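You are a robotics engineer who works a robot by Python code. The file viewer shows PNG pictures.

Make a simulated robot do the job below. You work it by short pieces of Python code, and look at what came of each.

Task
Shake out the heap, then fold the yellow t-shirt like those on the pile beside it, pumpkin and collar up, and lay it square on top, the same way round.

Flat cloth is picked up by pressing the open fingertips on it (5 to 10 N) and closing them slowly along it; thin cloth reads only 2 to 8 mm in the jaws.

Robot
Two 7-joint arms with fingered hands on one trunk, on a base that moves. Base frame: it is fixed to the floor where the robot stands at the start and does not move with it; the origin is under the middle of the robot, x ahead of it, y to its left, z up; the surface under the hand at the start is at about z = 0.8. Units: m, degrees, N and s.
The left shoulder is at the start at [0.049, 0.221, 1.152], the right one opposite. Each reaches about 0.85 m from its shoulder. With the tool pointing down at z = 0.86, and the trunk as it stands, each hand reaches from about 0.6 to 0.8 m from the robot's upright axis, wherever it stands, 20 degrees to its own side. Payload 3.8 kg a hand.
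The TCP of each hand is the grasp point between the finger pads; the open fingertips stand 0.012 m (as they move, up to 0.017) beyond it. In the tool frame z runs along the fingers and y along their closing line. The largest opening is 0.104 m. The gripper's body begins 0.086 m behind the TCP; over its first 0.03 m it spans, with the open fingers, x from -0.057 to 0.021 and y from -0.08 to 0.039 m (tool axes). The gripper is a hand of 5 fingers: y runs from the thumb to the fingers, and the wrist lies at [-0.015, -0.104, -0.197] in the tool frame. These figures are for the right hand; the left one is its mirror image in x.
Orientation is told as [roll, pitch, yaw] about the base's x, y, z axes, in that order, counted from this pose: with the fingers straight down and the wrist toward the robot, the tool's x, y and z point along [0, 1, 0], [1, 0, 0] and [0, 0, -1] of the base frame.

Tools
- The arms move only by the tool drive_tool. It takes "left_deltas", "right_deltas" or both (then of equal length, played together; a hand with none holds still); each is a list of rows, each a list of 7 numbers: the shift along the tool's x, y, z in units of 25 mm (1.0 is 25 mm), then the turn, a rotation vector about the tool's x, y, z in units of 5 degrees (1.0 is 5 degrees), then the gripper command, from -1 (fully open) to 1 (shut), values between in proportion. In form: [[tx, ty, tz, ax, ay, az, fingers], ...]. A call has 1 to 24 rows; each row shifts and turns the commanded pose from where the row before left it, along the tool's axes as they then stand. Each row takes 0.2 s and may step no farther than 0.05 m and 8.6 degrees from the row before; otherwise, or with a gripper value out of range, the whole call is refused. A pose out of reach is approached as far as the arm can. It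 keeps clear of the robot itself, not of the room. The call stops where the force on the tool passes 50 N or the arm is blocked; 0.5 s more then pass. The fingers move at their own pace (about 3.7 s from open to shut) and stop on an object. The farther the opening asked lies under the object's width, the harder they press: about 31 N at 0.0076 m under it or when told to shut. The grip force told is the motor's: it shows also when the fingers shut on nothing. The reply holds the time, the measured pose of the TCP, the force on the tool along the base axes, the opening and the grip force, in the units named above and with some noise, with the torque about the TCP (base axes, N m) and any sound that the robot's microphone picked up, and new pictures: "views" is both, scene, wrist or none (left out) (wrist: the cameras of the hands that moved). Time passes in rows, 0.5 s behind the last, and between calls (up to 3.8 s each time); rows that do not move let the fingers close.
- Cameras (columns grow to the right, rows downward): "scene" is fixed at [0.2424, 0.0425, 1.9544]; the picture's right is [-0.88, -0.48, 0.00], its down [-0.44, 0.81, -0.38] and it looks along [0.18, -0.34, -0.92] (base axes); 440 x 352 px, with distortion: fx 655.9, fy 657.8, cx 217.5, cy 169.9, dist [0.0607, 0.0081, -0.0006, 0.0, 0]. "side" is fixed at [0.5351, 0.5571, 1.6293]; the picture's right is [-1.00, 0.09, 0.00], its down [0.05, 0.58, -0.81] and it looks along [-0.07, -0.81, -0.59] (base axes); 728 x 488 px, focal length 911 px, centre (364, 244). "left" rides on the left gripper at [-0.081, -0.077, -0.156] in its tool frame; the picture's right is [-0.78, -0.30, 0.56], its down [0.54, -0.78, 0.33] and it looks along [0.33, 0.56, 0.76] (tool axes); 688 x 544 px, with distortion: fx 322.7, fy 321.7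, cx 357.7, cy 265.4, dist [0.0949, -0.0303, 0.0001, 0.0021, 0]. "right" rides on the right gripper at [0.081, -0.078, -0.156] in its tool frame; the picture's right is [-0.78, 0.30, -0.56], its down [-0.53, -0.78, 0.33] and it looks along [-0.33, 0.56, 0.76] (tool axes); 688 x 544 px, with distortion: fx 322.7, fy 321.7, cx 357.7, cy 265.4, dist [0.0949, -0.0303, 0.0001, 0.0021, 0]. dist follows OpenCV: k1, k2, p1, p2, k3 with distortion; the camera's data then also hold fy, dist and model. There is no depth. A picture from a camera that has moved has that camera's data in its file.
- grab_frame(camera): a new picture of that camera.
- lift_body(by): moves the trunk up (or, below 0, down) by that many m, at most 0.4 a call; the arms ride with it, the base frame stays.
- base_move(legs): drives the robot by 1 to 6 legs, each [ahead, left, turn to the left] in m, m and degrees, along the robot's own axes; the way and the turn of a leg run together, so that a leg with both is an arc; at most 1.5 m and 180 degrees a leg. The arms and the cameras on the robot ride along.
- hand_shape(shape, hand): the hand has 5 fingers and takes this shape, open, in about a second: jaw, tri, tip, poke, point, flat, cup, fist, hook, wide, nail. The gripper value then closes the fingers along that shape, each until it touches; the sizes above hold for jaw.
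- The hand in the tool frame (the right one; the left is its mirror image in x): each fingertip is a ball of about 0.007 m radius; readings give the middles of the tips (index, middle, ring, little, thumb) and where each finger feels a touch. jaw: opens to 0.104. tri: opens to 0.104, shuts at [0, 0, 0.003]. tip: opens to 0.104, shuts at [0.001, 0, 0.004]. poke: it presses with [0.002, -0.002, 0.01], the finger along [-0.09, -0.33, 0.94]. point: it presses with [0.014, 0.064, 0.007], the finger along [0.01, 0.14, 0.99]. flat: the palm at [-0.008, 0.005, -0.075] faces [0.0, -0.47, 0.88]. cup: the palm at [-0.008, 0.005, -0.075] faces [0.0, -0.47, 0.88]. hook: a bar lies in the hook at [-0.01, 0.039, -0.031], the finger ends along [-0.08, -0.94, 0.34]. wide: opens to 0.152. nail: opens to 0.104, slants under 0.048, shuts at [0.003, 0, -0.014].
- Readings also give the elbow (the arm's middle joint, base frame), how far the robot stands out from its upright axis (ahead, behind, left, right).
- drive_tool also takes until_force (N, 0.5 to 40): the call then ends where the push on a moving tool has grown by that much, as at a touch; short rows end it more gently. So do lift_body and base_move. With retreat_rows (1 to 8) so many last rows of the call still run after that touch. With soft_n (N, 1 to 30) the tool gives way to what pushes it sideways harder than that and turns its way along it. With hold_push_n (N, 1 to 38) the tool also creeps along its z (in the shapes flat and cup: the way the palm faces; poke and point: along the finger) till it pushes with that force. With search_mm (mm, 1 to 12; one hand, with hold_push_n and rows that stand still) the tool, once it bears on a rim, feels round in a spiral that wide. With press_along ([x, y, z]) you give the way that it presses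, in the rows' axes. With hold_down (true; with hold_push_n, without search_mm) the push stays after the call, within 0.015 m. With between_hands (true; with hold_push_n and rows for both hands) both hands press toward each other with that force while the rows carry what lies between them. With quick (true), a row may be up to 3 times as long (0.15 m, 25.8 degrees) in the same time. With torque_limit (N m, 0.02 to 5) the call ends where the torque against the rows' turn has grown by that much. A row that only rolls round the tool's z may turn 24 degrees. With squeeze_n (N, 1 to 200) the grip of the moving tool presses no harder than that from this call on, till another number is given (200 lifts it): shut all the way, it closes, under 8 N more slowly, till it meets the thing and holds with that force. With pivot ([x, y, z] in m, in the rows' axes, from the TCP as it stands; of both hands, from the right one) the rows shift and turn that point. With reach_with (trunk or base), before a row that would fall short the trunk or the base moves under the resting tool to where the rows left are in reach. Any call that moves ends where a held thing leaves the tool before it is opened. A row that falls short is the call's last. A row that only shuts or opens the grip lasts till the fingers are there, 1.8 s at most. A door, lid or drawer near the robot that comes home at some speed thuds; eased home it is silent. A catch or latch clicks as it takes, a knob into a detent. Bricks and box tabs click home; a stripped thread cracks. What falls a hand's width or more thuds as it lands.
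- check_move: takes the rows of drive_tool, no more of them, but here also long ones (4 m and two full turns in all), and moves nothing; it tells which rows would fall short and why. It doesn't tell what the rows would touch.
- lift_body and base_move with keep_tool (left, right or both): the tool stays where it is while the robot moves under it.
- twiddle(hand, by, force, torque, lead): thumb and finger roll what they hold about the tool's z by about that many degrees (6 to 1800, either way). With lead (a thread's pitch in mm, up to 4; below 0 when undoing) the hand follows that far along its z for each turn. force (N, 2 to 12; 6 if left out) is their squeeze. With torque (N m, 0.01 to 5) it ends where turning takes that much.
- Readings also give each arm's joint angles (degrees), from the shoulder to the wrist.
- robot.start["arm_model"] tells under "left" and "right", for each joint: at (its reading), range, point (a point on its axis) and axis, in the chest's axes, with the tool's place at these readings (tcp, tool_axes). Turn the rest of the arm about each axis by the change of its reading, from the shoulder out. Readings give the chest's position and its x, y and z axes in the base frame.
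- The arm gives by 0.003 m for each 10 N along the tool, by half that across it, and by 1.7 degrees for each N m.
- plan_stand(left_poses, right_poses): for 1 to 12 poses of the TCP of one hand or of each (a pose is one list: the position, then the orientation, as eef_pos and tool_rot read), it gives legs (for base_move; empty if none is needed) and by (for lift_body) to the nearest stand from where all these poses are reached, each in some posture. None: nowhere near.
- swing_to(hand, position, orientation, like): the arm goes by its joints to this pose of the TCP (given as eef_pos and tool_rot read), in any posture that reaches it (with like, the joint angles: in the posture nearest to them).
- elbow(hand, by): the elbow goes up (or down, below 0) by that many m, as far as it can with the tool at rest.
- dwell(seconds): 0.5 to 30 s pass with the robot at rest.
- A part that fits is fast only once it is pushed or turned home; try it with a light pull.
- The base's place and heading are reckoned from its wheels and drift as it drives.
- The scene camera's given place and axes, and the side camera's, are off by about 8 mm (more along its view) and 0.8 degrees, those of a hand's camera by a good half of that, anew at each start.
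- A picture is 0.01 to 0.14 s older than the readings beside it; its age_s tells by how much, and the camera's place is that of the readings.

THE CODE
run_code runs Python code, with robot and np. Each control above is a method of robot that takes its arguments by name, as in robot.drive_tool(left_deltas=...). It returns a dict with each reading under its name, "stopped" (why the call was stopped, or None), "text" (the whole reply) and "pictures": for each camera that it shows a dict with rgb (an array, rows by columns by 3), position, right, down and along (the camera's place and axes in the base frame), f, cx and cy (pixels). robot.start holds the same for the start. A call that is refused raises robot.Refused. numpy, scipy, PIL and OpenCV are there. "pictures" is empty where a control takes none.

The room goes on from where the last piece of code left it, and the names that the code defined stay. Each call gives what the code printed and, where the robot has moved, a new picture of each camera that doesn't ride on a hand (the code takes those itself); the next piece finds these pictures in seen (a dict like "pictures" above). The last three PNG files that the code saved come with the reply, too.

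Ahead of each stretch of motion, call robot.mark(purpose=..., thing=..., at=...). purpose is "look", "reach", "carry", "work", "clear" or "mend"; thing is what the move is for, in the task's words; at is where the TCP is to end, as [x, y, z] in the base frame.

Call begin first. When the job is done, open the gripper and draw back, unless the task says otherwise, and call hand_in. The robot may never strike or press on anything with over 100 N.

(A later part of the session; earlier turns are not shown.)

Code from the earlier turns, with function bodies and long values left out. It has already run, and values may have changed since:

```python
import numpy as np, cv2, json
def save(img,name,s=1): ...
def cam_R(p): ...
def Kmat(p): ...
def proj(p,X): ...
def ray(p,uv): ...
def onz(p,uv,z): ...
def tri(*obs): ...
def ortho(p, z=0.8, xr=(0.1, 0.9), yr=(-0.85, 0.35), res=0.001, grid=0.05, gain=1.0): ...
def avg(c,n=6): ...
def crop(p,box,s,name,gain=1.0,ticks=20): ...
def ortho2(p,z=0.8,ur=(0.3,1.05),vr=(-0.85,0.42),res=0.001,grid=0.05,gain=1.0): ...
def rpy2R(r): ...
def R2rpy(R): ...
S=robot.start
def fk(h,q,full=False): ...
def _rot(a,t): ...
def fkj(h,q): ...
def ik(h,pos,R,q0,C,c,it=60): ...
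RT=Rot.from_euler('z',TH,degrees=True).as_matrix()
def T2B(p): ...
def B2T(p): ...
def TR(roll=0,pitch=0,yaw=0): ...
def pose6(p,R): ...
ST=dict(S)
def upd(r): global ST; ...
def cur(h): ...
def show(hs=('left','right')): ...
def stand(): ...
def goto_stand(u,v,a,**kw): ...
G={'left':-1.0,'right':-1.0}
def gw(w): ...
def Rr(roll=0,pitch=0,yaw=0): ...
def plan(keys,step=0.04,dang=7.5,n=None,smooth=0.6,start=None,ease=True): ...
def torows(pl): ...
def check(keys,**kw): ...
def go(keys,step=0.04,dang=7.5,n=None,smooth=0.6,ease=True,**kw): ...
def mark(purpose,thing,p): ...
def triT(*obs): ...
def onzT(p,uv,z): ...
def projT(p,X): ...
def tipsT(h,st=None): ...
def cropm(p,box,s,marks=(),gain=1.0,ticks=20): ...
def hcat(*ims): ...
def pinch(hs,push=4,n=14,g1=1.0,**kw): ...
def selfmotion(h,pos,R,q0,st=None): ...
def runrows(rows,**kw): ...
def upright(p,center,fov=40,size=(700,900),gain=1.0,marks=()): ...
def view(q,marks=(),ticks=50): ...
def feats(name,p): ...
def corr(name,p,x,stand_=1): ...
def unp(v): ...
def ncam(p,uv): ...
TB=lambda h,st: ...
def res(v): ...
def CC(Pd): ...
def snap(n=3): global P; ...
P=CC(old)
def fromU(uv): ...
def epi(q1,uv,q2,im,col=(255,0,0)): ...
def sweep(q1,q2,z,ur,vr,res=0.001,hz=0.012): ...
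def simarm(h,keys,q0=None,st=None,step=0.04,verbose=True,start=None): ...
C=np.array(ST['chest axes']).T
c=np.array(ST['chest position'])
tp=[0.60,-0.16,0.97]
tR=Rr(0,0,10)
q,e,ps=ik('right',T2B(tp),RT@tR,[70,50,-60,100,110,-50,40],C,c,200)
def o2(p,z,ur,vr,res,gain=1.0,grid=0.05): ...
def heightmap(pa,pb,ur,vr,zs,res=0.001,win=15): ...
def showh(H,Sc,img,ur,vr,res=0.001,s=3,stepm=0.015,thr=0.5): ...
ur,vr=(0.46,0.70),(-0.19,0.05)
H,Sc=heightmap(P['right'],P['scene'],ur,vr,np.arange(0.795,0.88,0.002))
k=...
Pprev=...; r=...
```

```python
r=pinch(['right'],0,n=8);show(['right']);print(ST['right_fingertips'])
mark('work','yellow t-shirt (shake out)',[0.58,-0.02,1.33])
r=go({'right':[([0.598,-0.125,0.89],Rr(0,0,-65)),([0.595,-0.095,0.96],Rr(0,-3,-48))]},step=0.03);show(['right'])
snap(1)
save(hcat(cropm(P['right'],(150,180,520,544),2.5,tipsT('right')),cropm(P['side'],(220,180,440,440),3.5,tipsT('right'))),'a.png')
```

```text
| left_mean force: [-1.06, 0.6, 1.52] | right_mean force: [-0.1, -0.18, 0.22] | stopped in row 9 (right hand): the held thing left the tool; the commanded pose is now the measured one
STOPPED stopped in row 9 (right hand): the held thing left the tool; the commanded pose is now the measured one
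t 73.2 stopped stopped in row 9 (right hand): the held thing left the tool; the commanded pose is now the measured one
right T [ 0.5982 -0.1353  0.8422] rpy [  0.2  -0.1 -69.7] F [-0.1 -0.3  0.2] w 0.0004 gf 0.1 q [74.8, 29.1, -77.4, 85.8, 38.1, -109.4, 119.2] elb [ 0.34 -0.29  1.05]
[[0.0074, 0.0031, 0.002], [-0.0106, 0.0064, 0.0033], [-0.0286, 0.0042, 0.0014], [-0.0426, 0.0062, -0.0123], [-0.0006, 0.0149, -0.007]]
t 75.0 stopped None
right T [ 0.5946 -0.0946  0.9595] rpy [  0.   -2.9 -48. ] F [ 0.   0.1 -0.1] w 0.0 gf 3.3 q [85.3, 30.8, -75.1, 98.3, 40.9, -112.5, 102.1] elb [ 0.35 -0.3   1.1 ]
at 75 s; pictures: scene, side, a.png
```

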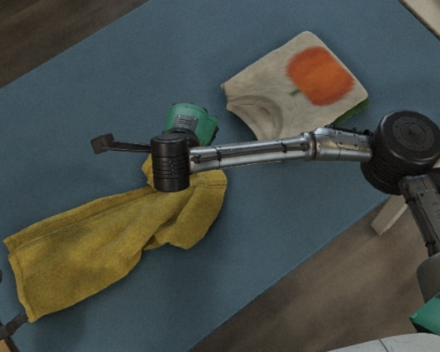

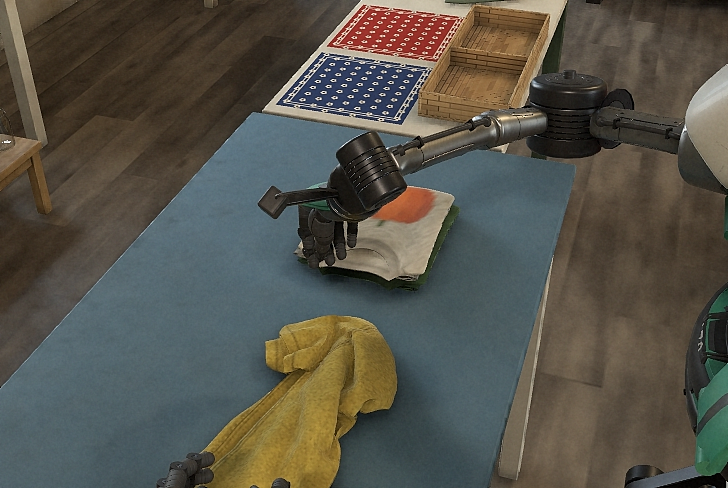

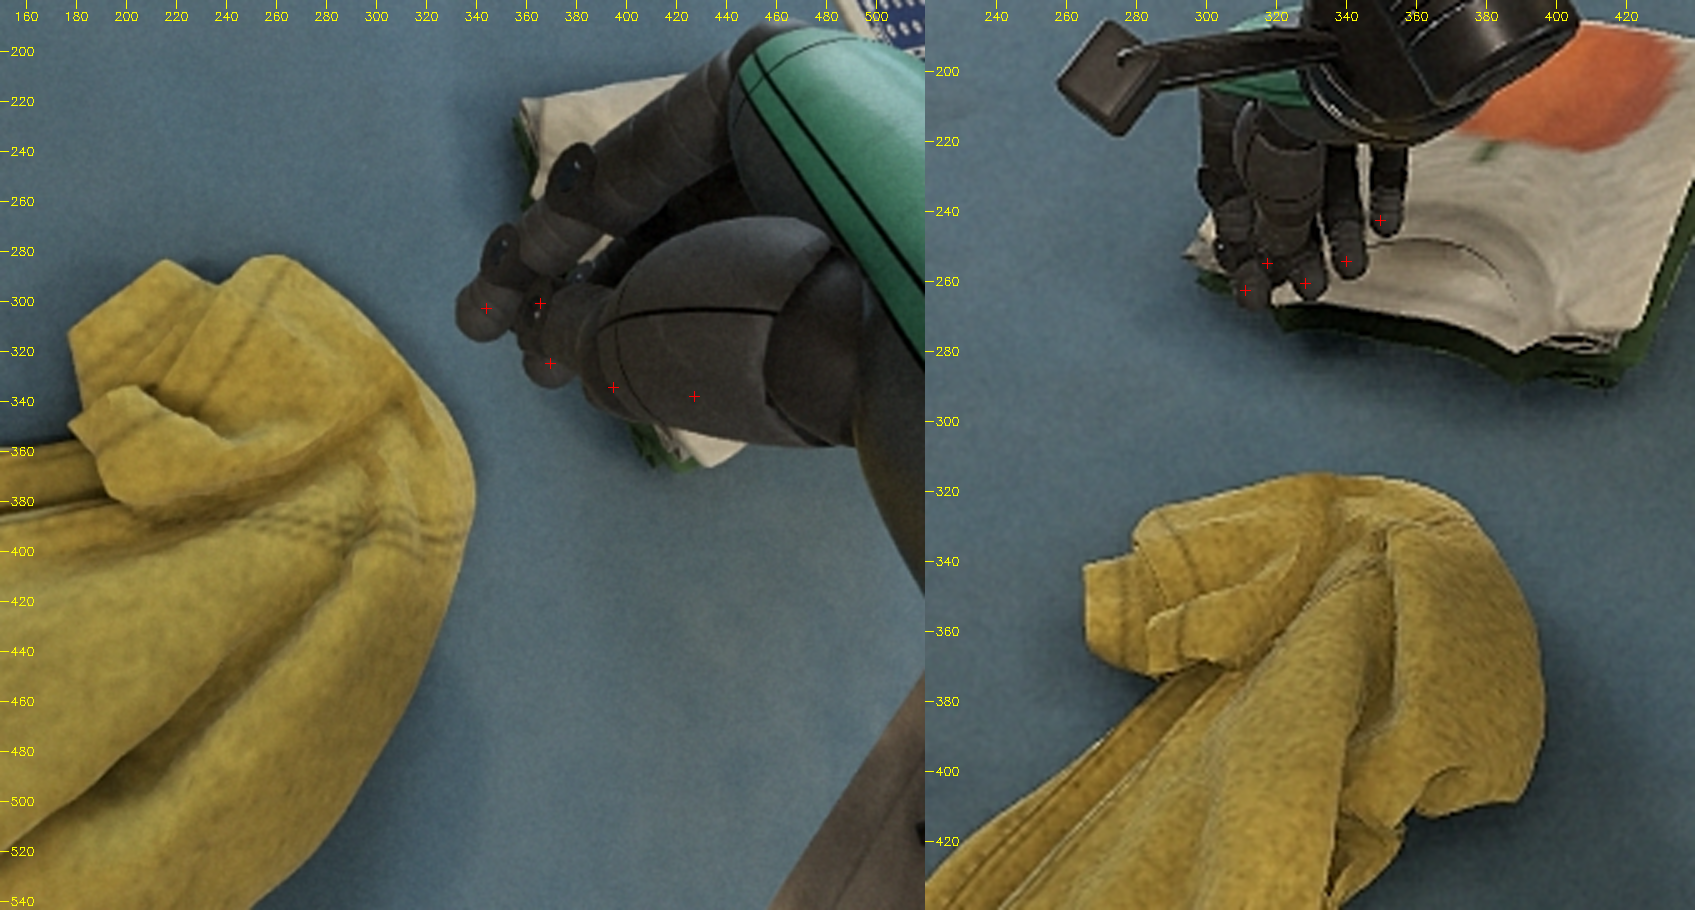

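```python
snap(4)
ur,vr=(0.50,0.70),(-0.19,0.01)
H,Sc=heightmap(P['side'],P['right'],ur,vr,np.arange(0.80,0.87,0.001),win=12)
a=showh(H,Sc,ortho2(P['right'],0.835,ur,vr,0.001,0),ur,vr,s=4,stepm=0.01)
H,Sc=heightmap(P['side'],P['right'],ur,vr,np.arange(0.80,0.87,0.001),win=20)
b=showh(H,Sc,ortho2(P['side'],0.835,ur,vr,0.001,0),ur,vr,s=4,stepm=0.01)
save(hcat(a,b),'a.png')
```

```text
at 75 s; pictures: a.png
```

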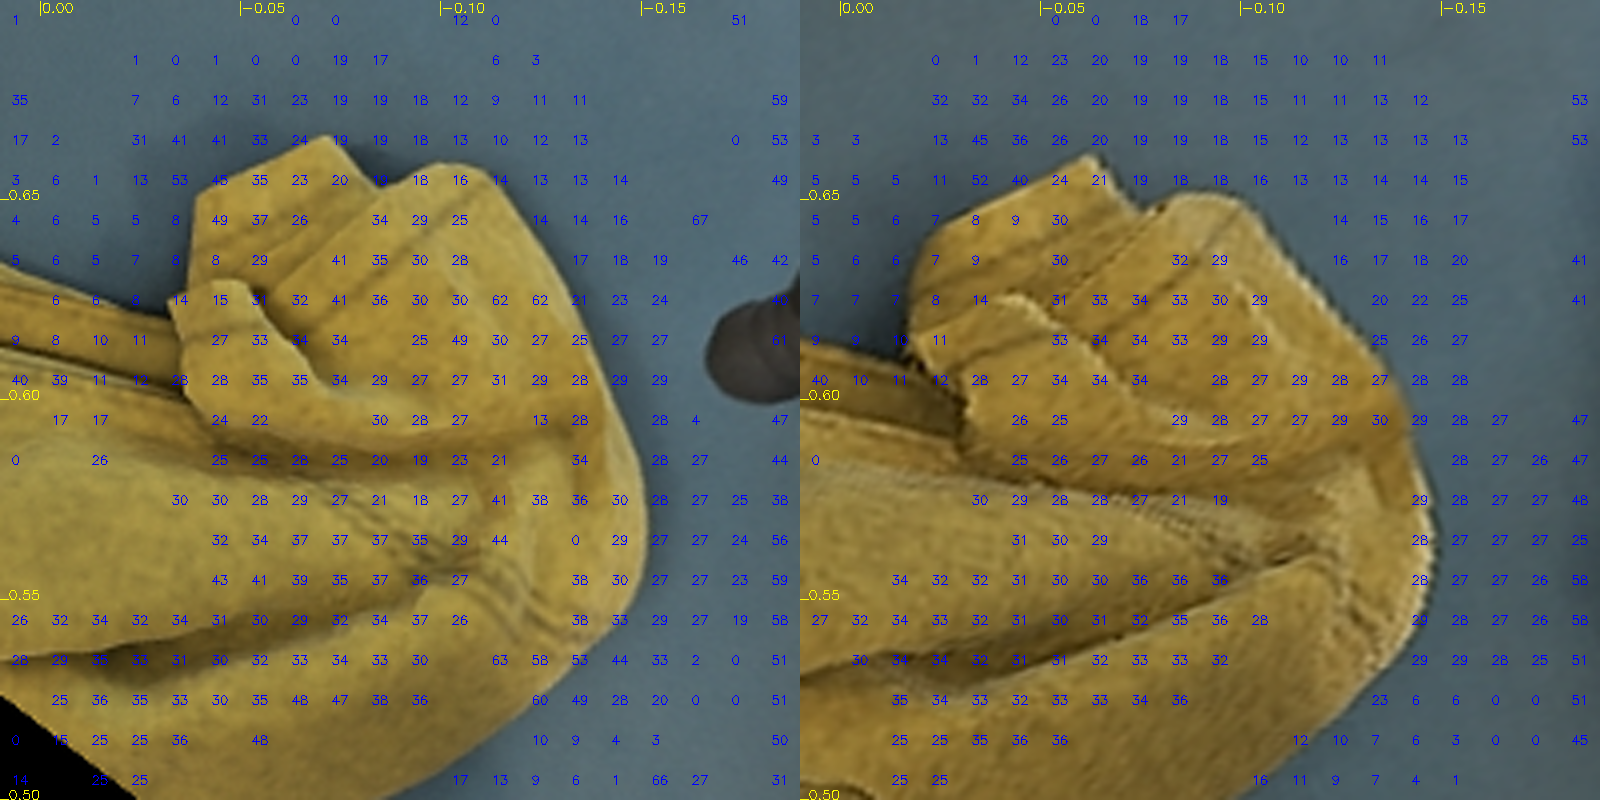

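```python
def runrows(rows,**kw):
    n=len(next(iter(rows.values())))
    for i in range(0,n,24):
        r=upd(robot.drive_tool(**{h+'_deltas':v[i:i+24] for h,v in rows.items()},**kw))
        for h in rows: G[h]=rows[h][min(i+23,n-1)][6]
        extra=[l for l in r['text'].split('\n') if l.split(':')[0] not in S and not l.startswith('robot x') and 'joints allow' not in l]
        if extra: print('  |',' | '.join(extra))
        if 'out of reach' in r['text'] or (r['stopped'] and 'until_force' not in kw): show(); raise RuntimeError('short or stopped')
        if r['stopped']: break
    return r
for pit,yaw in [(20,-60),(15,-55),(10,-55),(20,-45)]:
    simarm('right',[([0.63,-0.122,0.88],Rr(0,pit,yaw)),([0.632,-0.122,0.82],None)])
check({'right':[([0.63,-0.122,0.88],Rr(0,15,-55),gw(0.04)),([0.632,-0.122,0.82],None)]})
```

```text
right worst 0.0004 q [ 73.  29. -70.  72.  50. -94.  99.] elbow [ 0.33 -0.29  1.05]
right worst 0.0005 q [ 74.  29. -73.  76.  47. -93.  98.] elbow [ 0.33 -0.3   1.05]
right worst 0.0 q [ 74.  29. -75.  78.  43. -94. 101.] elbow [ 0.34 -0.29  1.05]
right worst 0.0 q [ 74.  31. -71.  74.  52. -88.  86.] elbow [ 0.33 -0.3   1.05]
6 rows; every row is in reach
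right fingertips at the last pose, as now bent (base frame): [[0.534, -0.375, 0.817], [0.512, -0.379, 0.817], [0.497, -0.384, 0.819], [0.484, -0.392, 0.83], [0.525, -0.386, 0.82]]
at 75 s; pictures: scene, side
```

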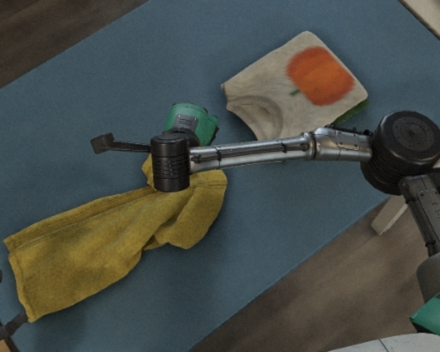

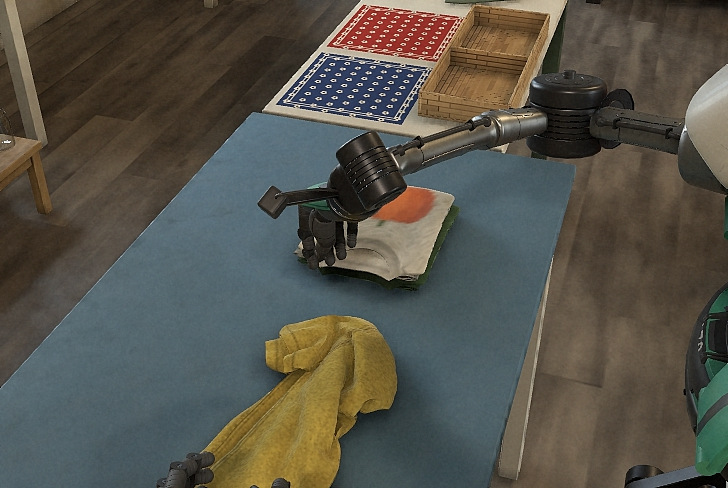

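```python
mark('mend','yellow t-shirt, upper sleeve (pinch again)',[0.63,-0.121,0.818])
r=go({'right':[([0.615,-0.112,0.91],Rr(0,8,-55),gw(0.044)),([0.63,-0.121,0.865],Rr(0,15,-58),gw(0.044)),([0.63,-0.121,0.835],None)]},step=0.02)
r=go({'right':[([0.63,-0.121,0.805],None)]},step=0.003,ease=False,until_force=2);show(['right']);print(tipsT('right').round(4))
snap(1)
save(hcat(cropm(P['right'],(220,180,520,480),3,tipsT('right')),cropm(P['side'],(250,260,420,430),5,tipsT('right'))),'a.png')
```

```text
| stopped in row 8 (right hand): the force on the tool changed by as much as was asked; the commanded pose now lies on the row's line, as far along as the tool got
t 79.5 stopped stopped in row 8 (right hand): the force on the tool changed by as much as was asked; the commanded pose now lies on the row's line, as far along as the tool got
right T [ 0.6304 -0.1204  0.8205] rpy [  0.1  14.9 -58. ] F [ 0.4  0.1 -0.1] w 0.0428 gf 0.1 q [73.2, 28.6, -71.3, 75.7, 46.0, -94.7, 100.8] elb [ 0.33 -0.29  1.05]
[[ 0.6504 -0.1402  0.8096]
 [ 0.6355 -0.1492  0.8084]
 [ 0.6223 -0.1595  0.8128]
 [ 0.6111 -0.1713  0.8246]
 [ 0.6142 -0.0948  0.8257]]
at 80 s; pictures: scene, side, a.png
```

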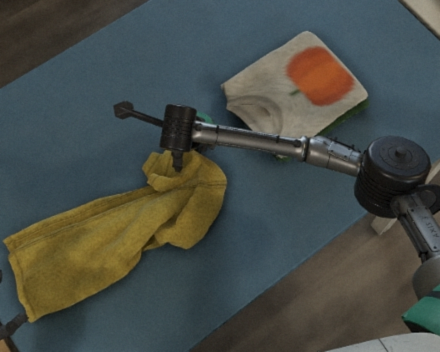

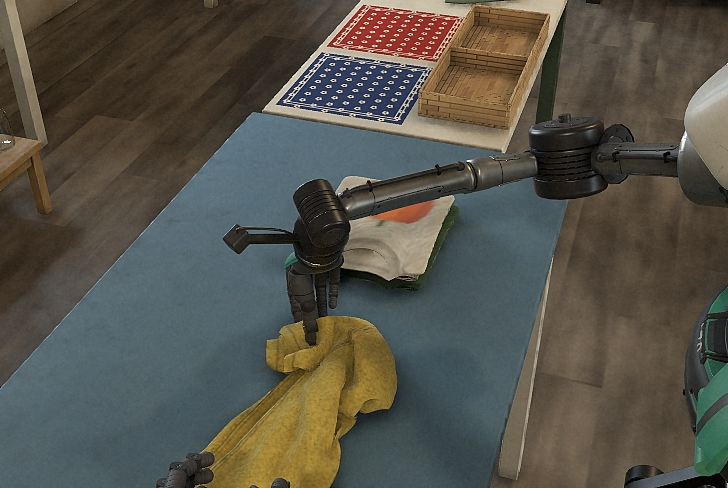

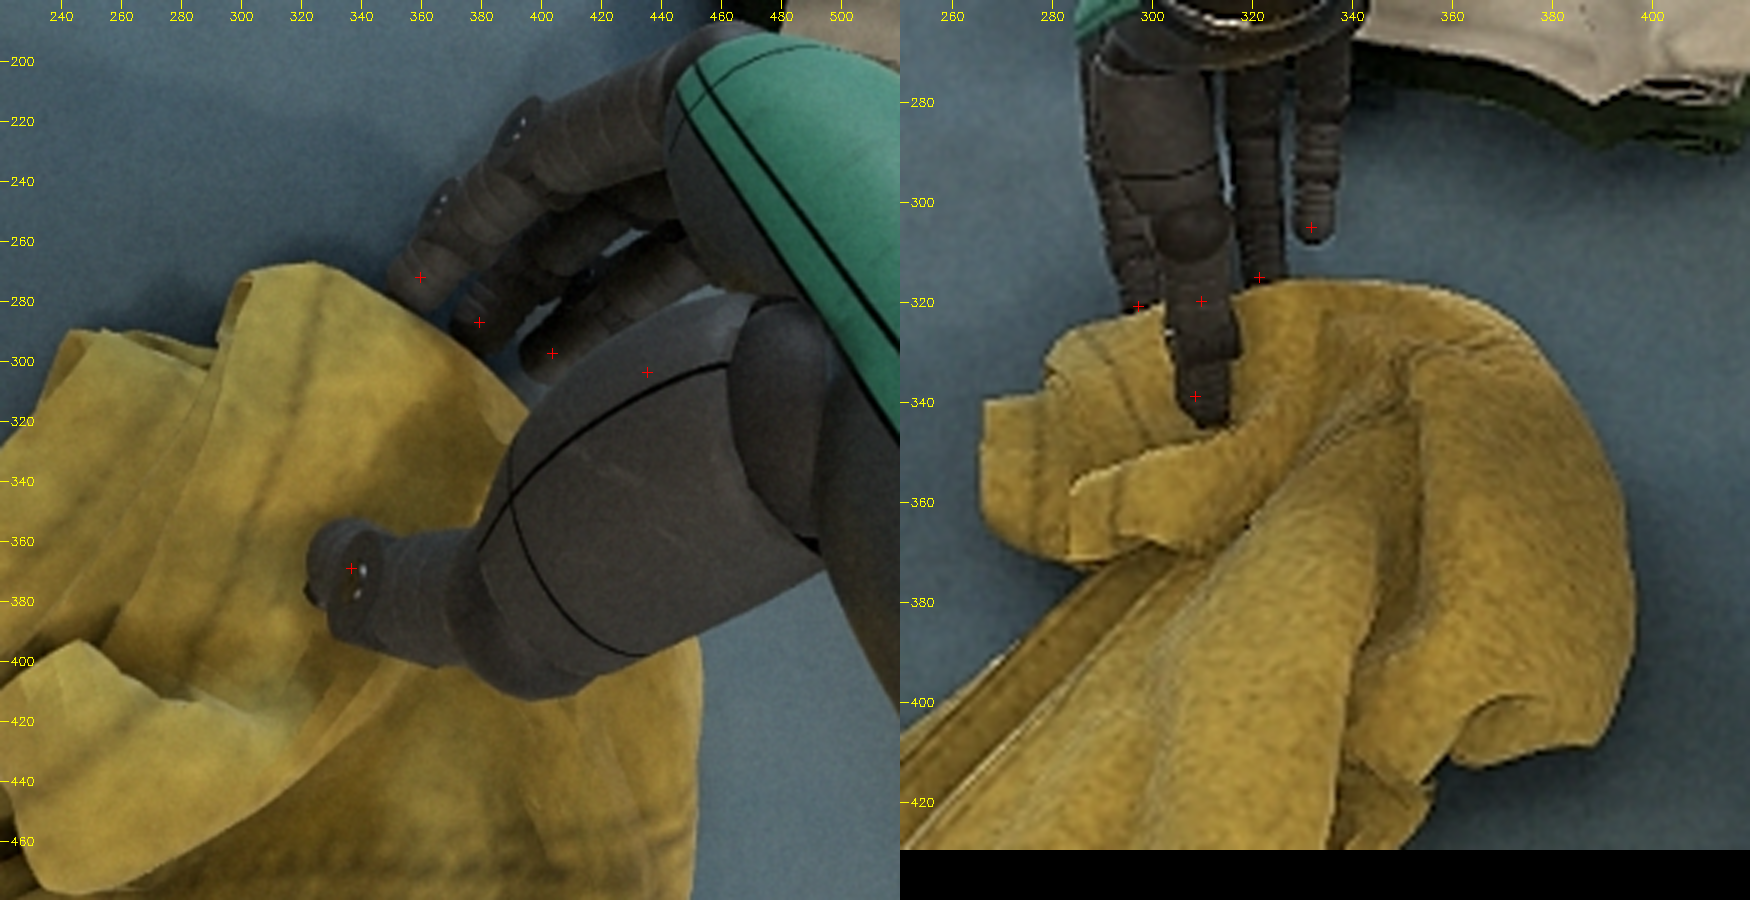

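```python
r=go({'right':[([0.630,-0.120,0.817],None,gw(0.012))]},n=7,ease=False,squeeze_n=14);show(['right'])
snap(1);a=cropm(P['right'],(220,180,520,480),3,tipsT('right'))
save(hcat(a,cropm(P['side'],(250,260,420,430),5,tipsT('right'))),'a.png');print(ST['right_fingertips'])
```

```text
t 81.6 stopped None
right T [ 0.6307 -0.1205  0.8172] rpy [  0.1  15.  -58. ] F [ 0.1 -0.   0.7] w 0.0126 gf 10.4 q [72.9, 28.5, -71.4, 75.3, 45.8, -94.3, 100.7] elb [ 0.33 -0.29  1.05]
[[0.0061, 0.0121, 0.0035], [-0.0109, 0.0119, 0.0032], [-0.0284, 0.0105, 0.0], [-0.0424, 0.0116, -0.0124], [0.0016, -0.0031, -0.0009]]
at 82 s; pictures: scene, side, a.png
```

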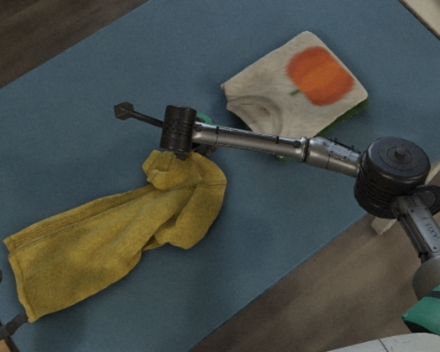

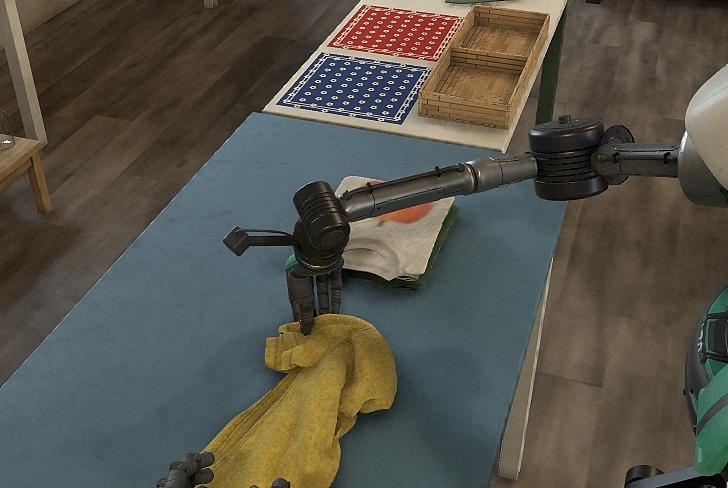

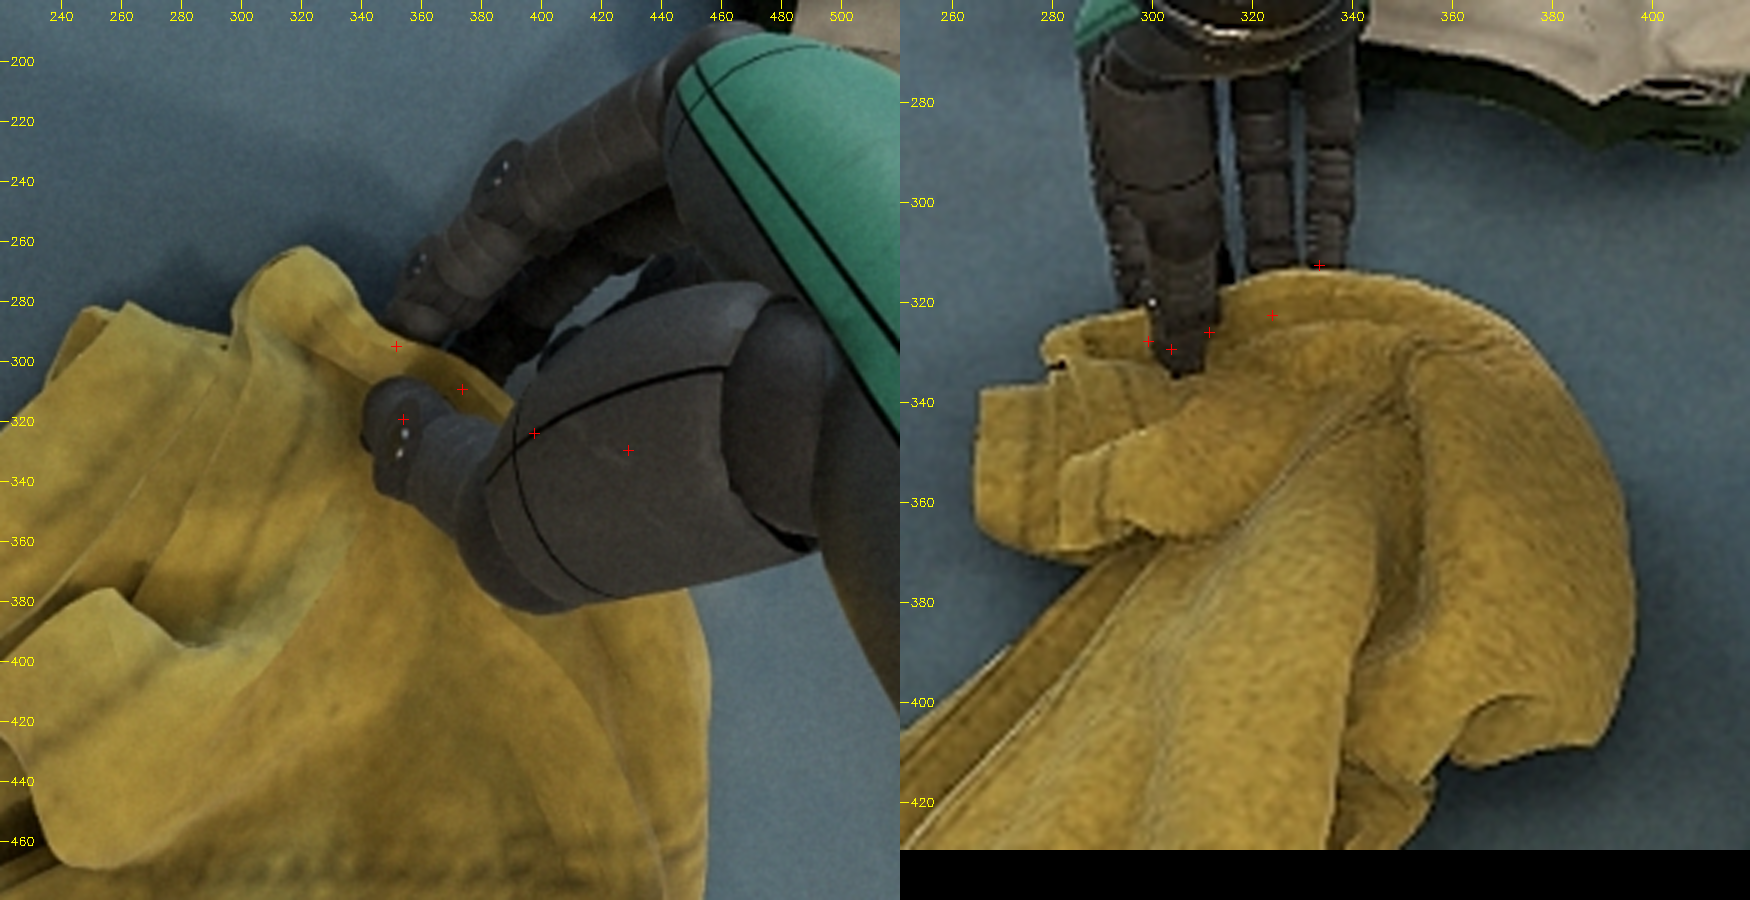

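```python
r=runrows({'right':[[0,0,0,0,0,0,1.0]]},squeeze_n=14);show(['right']);print(ST['right_fingertips'])
mark('work','yellow t-shirt (shake out)',[0.58,-0.02,1.35])
r=go({'right':[([0.625,-0.112,0.87],Rr(0,10,-55)),([0.61,-0.09,0.96],Rr(0,0,-42))]},step=0.03);show(['right'])
snap(1)
save(hcat(cropm(P['right'],(150,180,520,544),2.5,tipsT('right')),cropm(P['side'],(220,180,440,440),3.5,tipsT('right'))),'a.png');print(ST['right_fingertips'])
```

```text
| left_mean force: [-1.04, 0.8, 1.54] | right_mean force: [0.23, -0.15, 0.58]
t 82.3 stopped None
right T [ 0.6308 -0.1205  0.8172] rpy [  0.1  15.  -58. ] F [ 0.3 -0.1  0.3] w 0.0104 gf 14.0 q [72.9, 28.5, -71.4, 75.3, 45.8, -94.3, 100.7] elb [ 0.33 -0.29  1.05]
[[0.0061, 0.0121, 0.0035], [-0.0108, 0.0114, 0.0037], [-0.0283, 0.008, 0.0003], [-0.0434, 0.0088, -0.0119], [0.0022, -0.0027, 0.0002]]
t 84.3 stopped None
right T [ 0.6088 -0.0899  0.9595] rpy [ -0.1  -0.1 -41.9] F [ 0.2 -0.1 -0.4] w 0.0072 gf 13.9 q [84.6, 30.8, -72.6, 95.7, 41.7, -107.7, 94.4] elb [ 0.35 -0.3   1.1 ]
[[0.0058, 0.0117, 0.0041], [-0.0117, 0.0096, 0.0042], [-0.0285, 0.005, 0.0], [-0.0424, 0.0077, -0.0127], [0.0022, -0.0027, 0.0002]]
at 84 s; pictures: scene, side, a.png
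```

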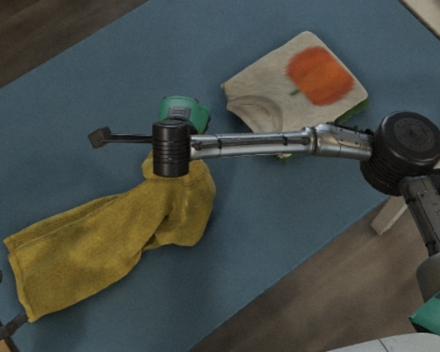

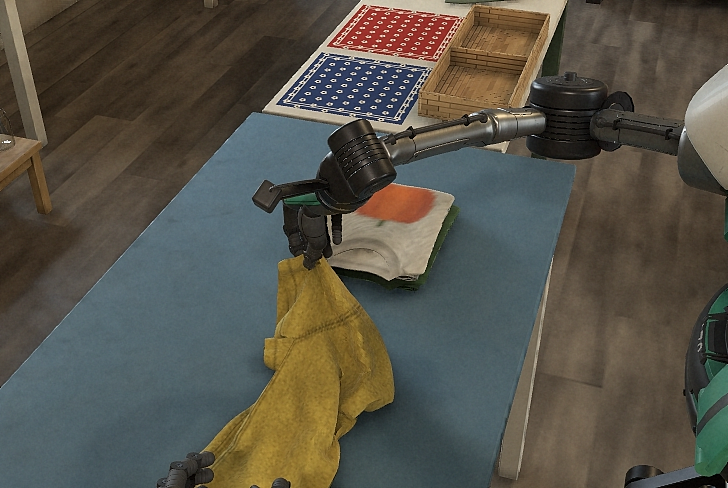

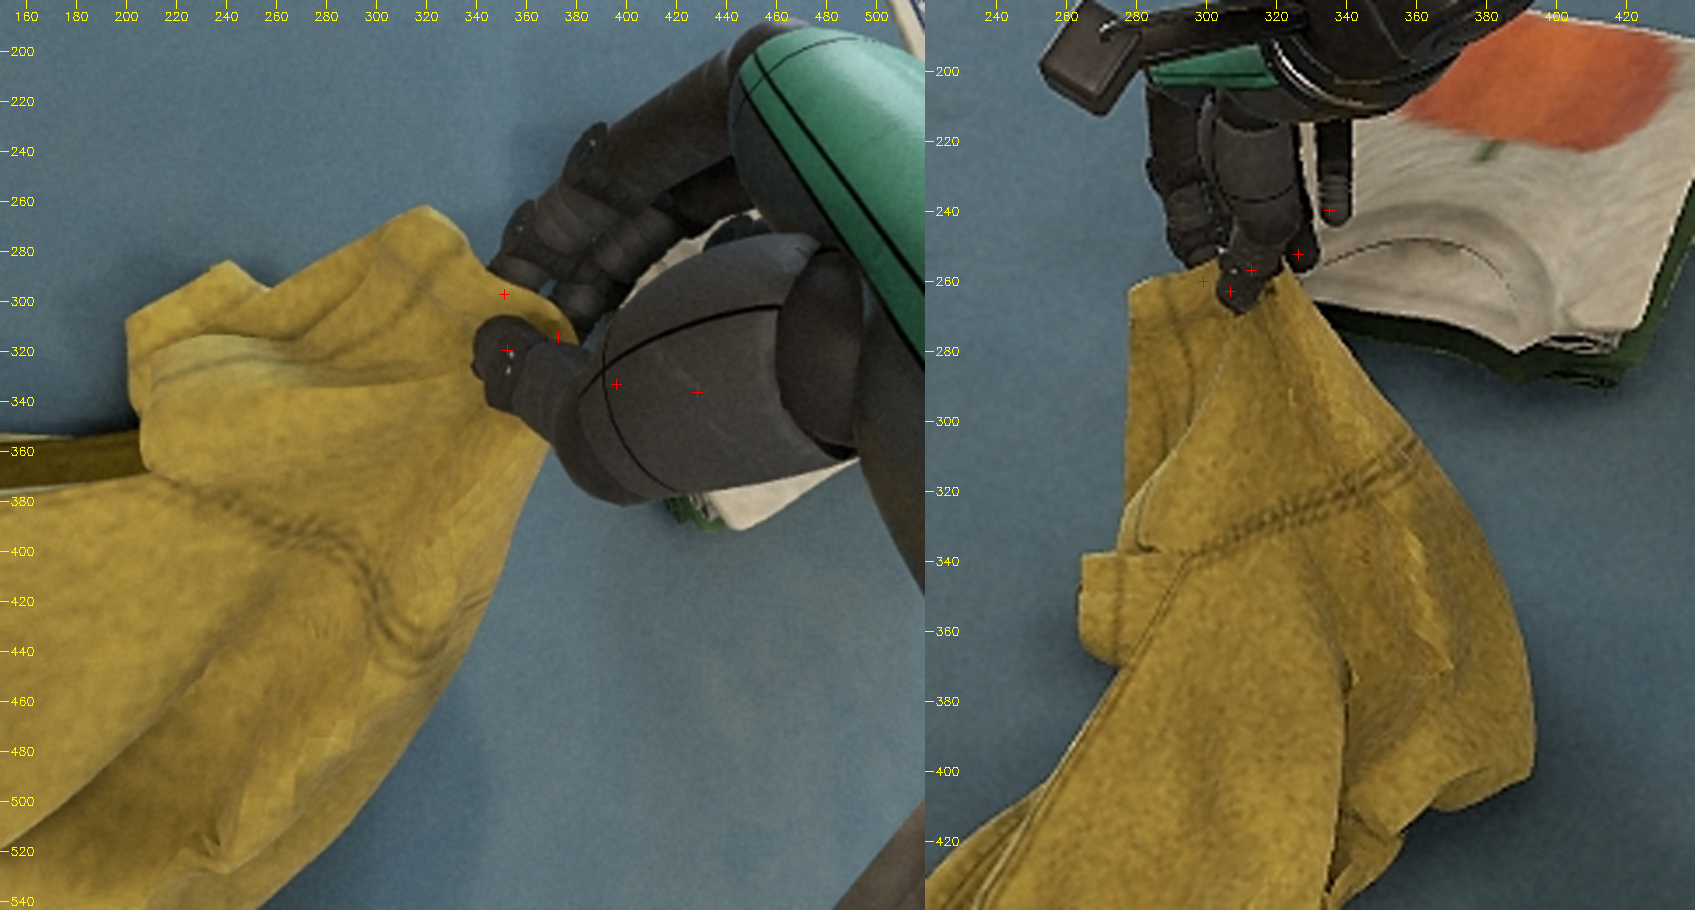

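```python
k={'right':[([0.60,-0.02,1.10],Rr(8,-10,-22)),([0.59,0.02,1.24],Rr(18,-20,-8)),([0.58,0.02,1.36],Rr(28,-28,0))]}
r=check(k);simarm('right',k['right'])
if 'every row' in r['text']:
    r=go(k,step=0.04);show()
    snap(1)
    UL=upright(P['left'],[0.58,0.02,1.02],75,(800,1000))
    save(hcat(view(UL),P['right']['rgb']),'a.png')
```

```text
12 rows; every row is in reach
right fingertips at the last pose, as now bent (base frame): [[0.549, -0.222, 1.365], [0.544, -0.237, 1.357], [0.535, -0.251, 1.351], [0.528, -0.269, 1.355], [0.534, -0.221, 1.359]]
right worst 0.0 q [107.  29. -46.  97.  57. -84.  62.] elbow [ 0.34 -0.3   1.22]
t 87.4 stopped None
left T [0.5399 0.2599 0.9803] rpy [-67.6   0.3  -0.2] F [-1.2 -0.1  1.6] w 0.0588 gf 0.0 q [68.8, 84.1, -77.4, 107.8, 161.0, -26.0, -10.3] elb [0.14 0.55 1.13]
right T [0.5801 0.0199 1.3599] rpy [ 28.  -28.1  -0.1] F [-0.6 -0.5 -0.4] w 0.0072 gf 14.0 q [107.4, 28.8, -46.2, 96.9, 57.2, -83.4, 62.1] elb [ 0.34 -0.3   1.22]
at 87 s; pictures: scene, side, a.png
```

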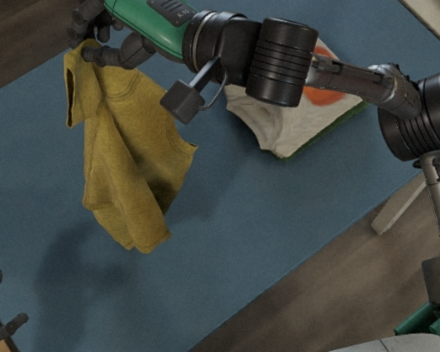

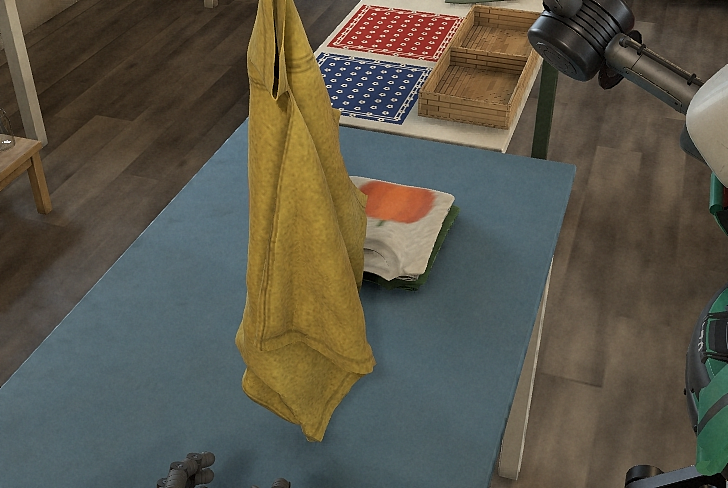

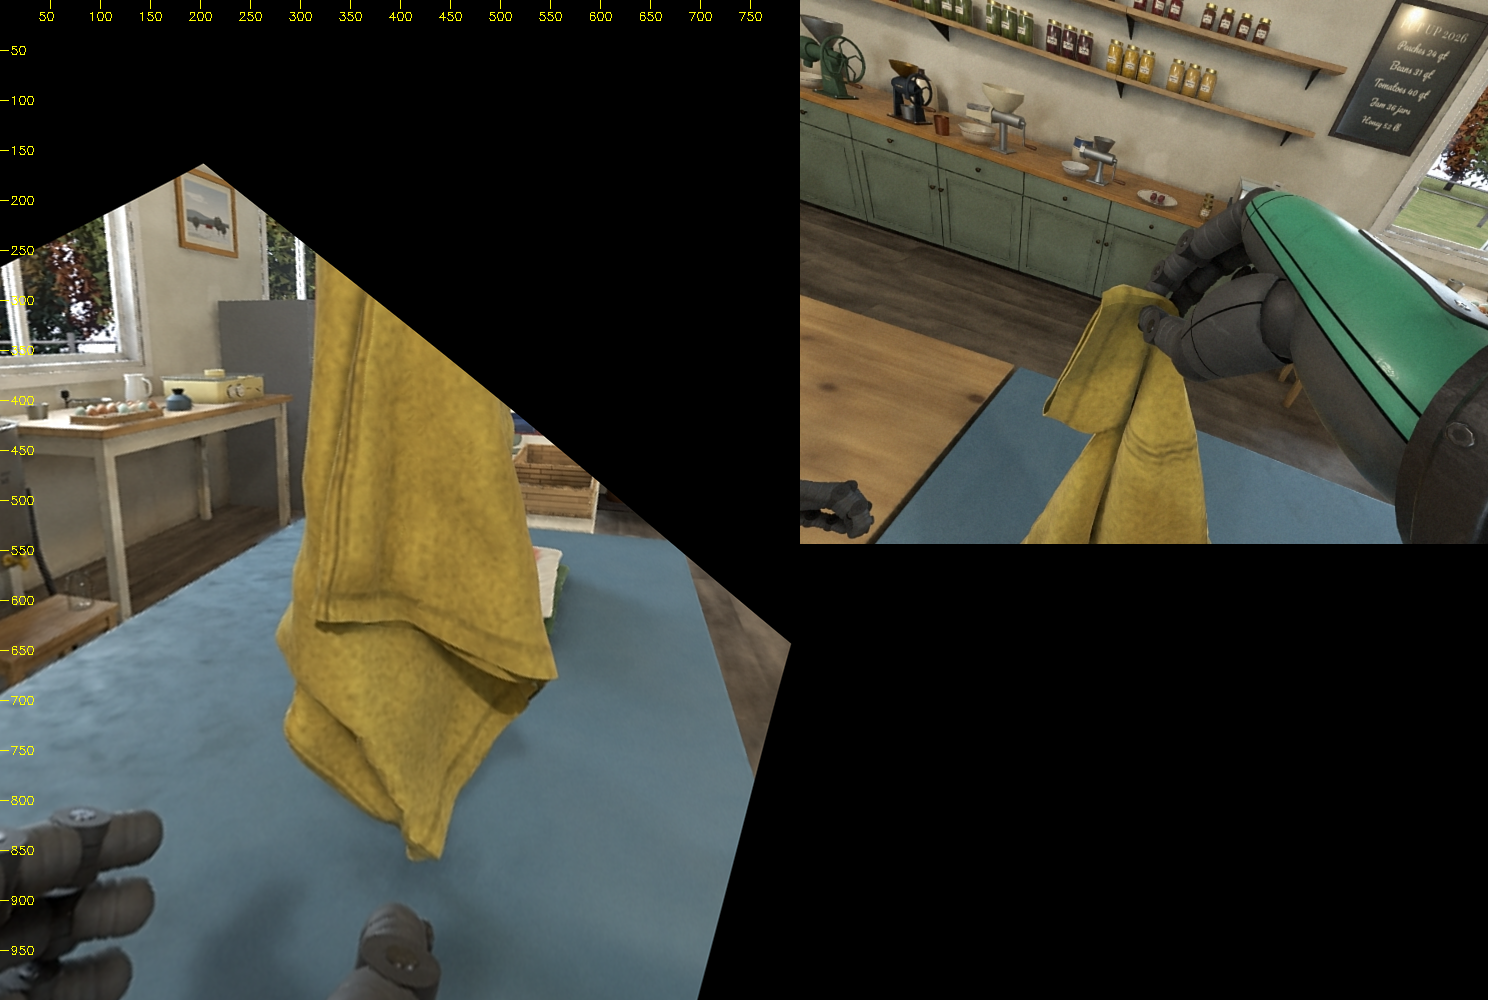

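```python
r=upd(robot.dwell(seconds=0.5)) if False else None
snap(2)
UL=upright(P['left'],[0.58,0.05,1.0],42,(600,800));US=upright(P['side'],[0.58,0.05,1.0],19,(600,800));UC=upright(P['scene'],[0.58,0.05,1.0],17,(600,800),1.5)
save(hcat(view(UL),view(US),view(UC)),'a.png')
```

```text
at 91 s; pictures: a.png
```

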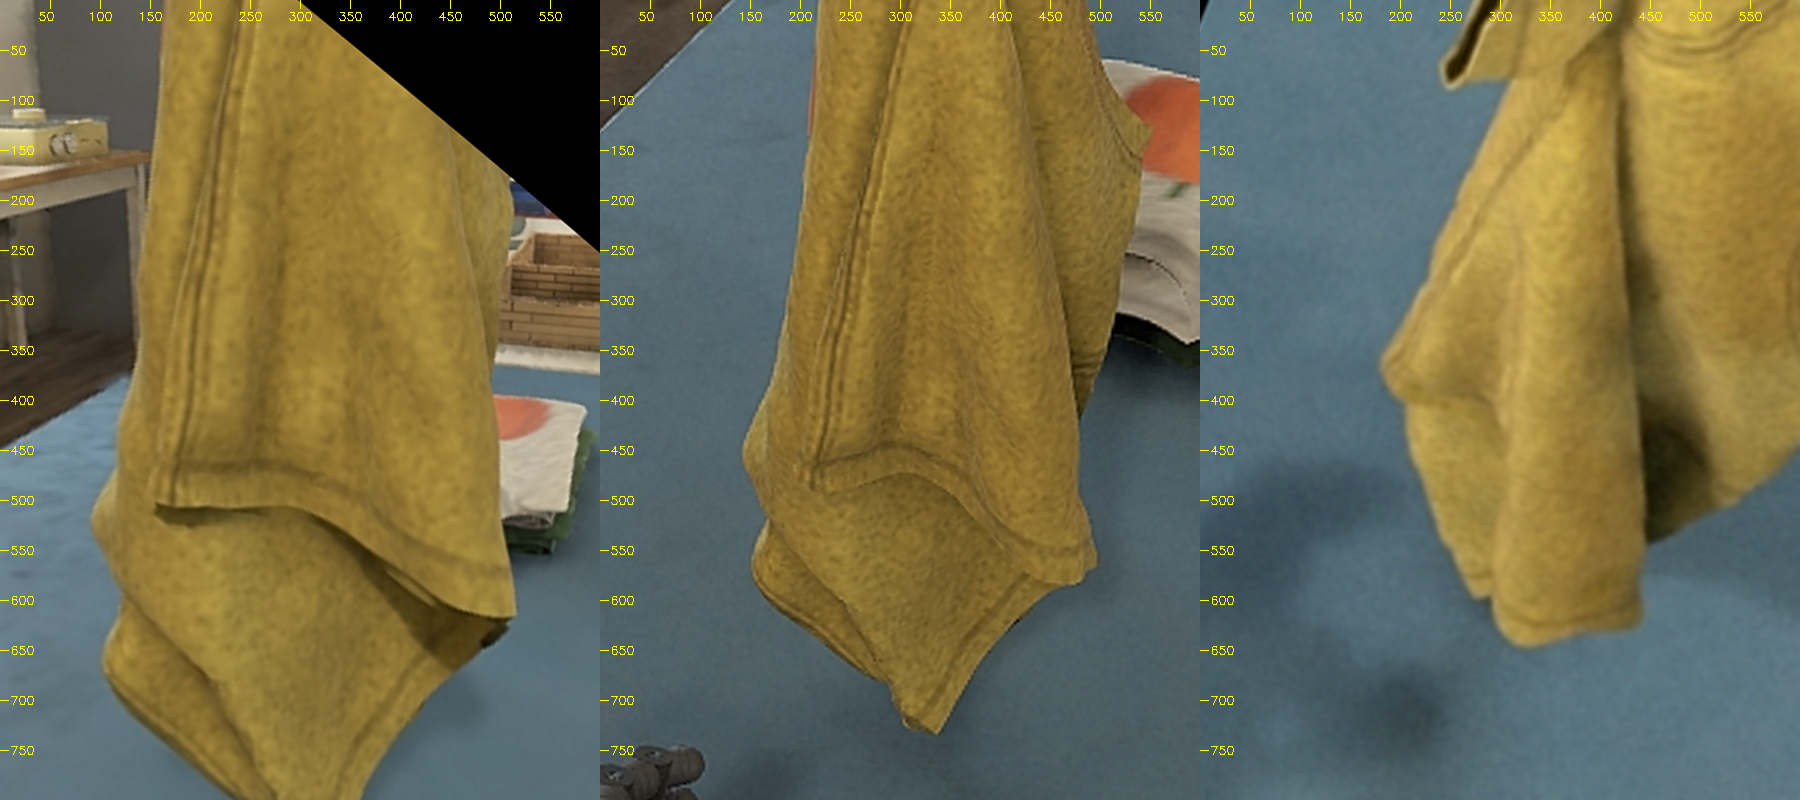

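```python
print('corner',triT((UL,(165,503)),(US,(210,487))),triT((UL,(165,503)),(US,(210,487)),(UC,(188,378))))
print('seam/hemline',triT((UL,(178,465)),(US,(220,455))))
print('hem +2.5',triT((UL,(235,507)),(US,(255,483))))
print('hem valley',triT((UL,(305,510)),(US,(310,473))),triT((UL,(305,510)),(US,(310,473)),(UC,(290,405))))
print('hem spine',triT((UL,(490,616)),(US,(465,585))),triT((UL,(490,616)),(US,(465,585)),(UC,(325,645))))
print('low corner',triT((US,(336,735)),(UC,(275,600))))
print('elbow behind',triT((UL,(93,520)),(US,(144,452))))
ur,vr=(0.50,0.68),(-0.06,0.14)
# depth sweep along the left camera's rays against the side camera
def depthmap(qa,qb,ds,win=25):
    H_,W_=qa['rgb'].shape[:2];xx,yy=np.meshgrid(np.arange(W_),np.arange(H_))
    D=qa['along']+((xx-qa['cx'])/qa['f'])[...,None]*qa['right']+((yy-qa['cy'])/qa['f'])[...,None]*qa['down']
    def hp(g): g=cv2.GaussianBlur(cv2.cvtColor(g,cv2.COLOR_RGB2GRAY).astype(np.float32),(0,0),2);return g-cv2.GaussianBlur(g,(0,0),10)
    A=hp(qa['rgb']);B=lambda x: cv2.GaussianBlur(x,(0,0),win/2.);sc=[]
    for d in ds:
        uv=proj(qb,qa['position']+D*d).astype(np.float32);w=hp(cv2.remap(qb['rgb'],uv[...,0],uv[...,1],cv2.INTER_LINEAR))
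        sc.append(B(A*w)/np.sqrt(B(A*A)*B(w*w)+1e-3))
    sc=np.array(sc);d=np.array(ds)[sc.argmax(0)];return (qa['position']+D*d[...,None])@RT,sc.max(0)
X,sc=depthmap(UL,US,np.arange(0.33,0.50,0.003))
for y in [300,400,470,560,620]:
    print(y,[(x,X[y,x].round(3).tolist()) for x in range(130,500,40) if sc[y,x]>0.55])
```

```text
corner (array([0.6064, 0.0914, 0.9748]), array([0.0049, 0.0049])) (array([0.6084, 0.0887, 0.973 ]), array([0.0045, 0.0055, 0.0011]))
seam/hemline (array([0.607 , 0.0806, 0.9837]), array([0.0047, 0.0047]))
hem +2.5 (array([0.5933, 0.0712, 0.9664]), array([0.0025, 0.0025]))
hem valley (array([0.579 , 0.0445, 0.9561]), array([0.001, 0.001])) (array([0.5825, 0.0494, 0.9608]), array([0.0047, 0.0065, 0.0111]))
hem spine (array([0.5076, 0.0452, 0.9245]), array([0.0041, 0.0041])) (array([0.5041, 0.0565, 0.9326]), array([0.0054, 0.004 , 0.0019]))
low corner (array([0.5564, 0.0659, 0.8245]), array([0.0024, 0.0024]))
elbow behind (array([0.6574, 0.0557, 0.9455]), array([0.0038, 0.0038]))
300 []
400 []
470 [(250, [0.59, 0.072, 0.981])]
560 [(370, [0.557, 0.036, 0.936]), (450, [0.524, 0.056, 0.951])]
620 [(170, [0.636, 0.047, 0.901])]
at 91 s; pictures: none, as the robot has not moved
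```

```python
k={'left':[([0.605,0.18,0.995],Rr(-75,0,-20),gw(0.045)),([0.624,0.112,0.999],Rr(-80,0,-34),gw(0.04))]}
r=check(k,step=0.03);simarm('left',k['left']+[([0.599,0.072,0.998],None)])
if 'every row' in r['text']:
    mark('reach','yellow t-shirt, hem corner',[0.599,0.072,0.998])
    r=go(k,step=0.03);show()
    ULp=UL;snap(2)
    UL=upright(P['left'],[0.6,0.07,1.0],60,(800,800));US=upright(P['side'],[0.6,0.07,1.0],17,(800,800))
    mk=list(tipsT('left'))+[[0.608,0.089,0.974]]
    save(hcat(view(UL,mk),view(US,mk)),'a.png')
```

```text
7 rows; every row is in reach
left fingertips at the last pose, as now bent (base frame): [[0.629, -0.193, 1.005], [0.631, -0.192, 0.988], [0.637, -0.188, 0.972], [0.651, -0.182, 0.959], [0.592, -0.129, 0.999]]
left worst 0.0001 q [ 77.  36. -77.  64. 160. -59. -10.] elbow [0.32 0.41 1.07]
t 94.2 stopped None
left T [0.6236 0.1115 0.9995] rpy [-80.2   0.2 -34.2] F [-1.4 -0.4  1.9] w 0.0408 gf 0.0 q [70.1, 30.2, -57.1, 51.5, 142.7, -72.3, -4.9] elb [0.32 0.39 1.04]
right T [0.5807 0.0198 1.3601] rpy [ 28.1 -28.1  -0.2] F [-0.4 -0.5 -0.4] w 0.0072 gf 14.3 q [107.5, 28.7, -46.2, 96.9, 57.1, -83.4, 62.1] elb [ 0.34 -0.3   1.22]
at 94 s; pictures: scene, side, a.png
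```

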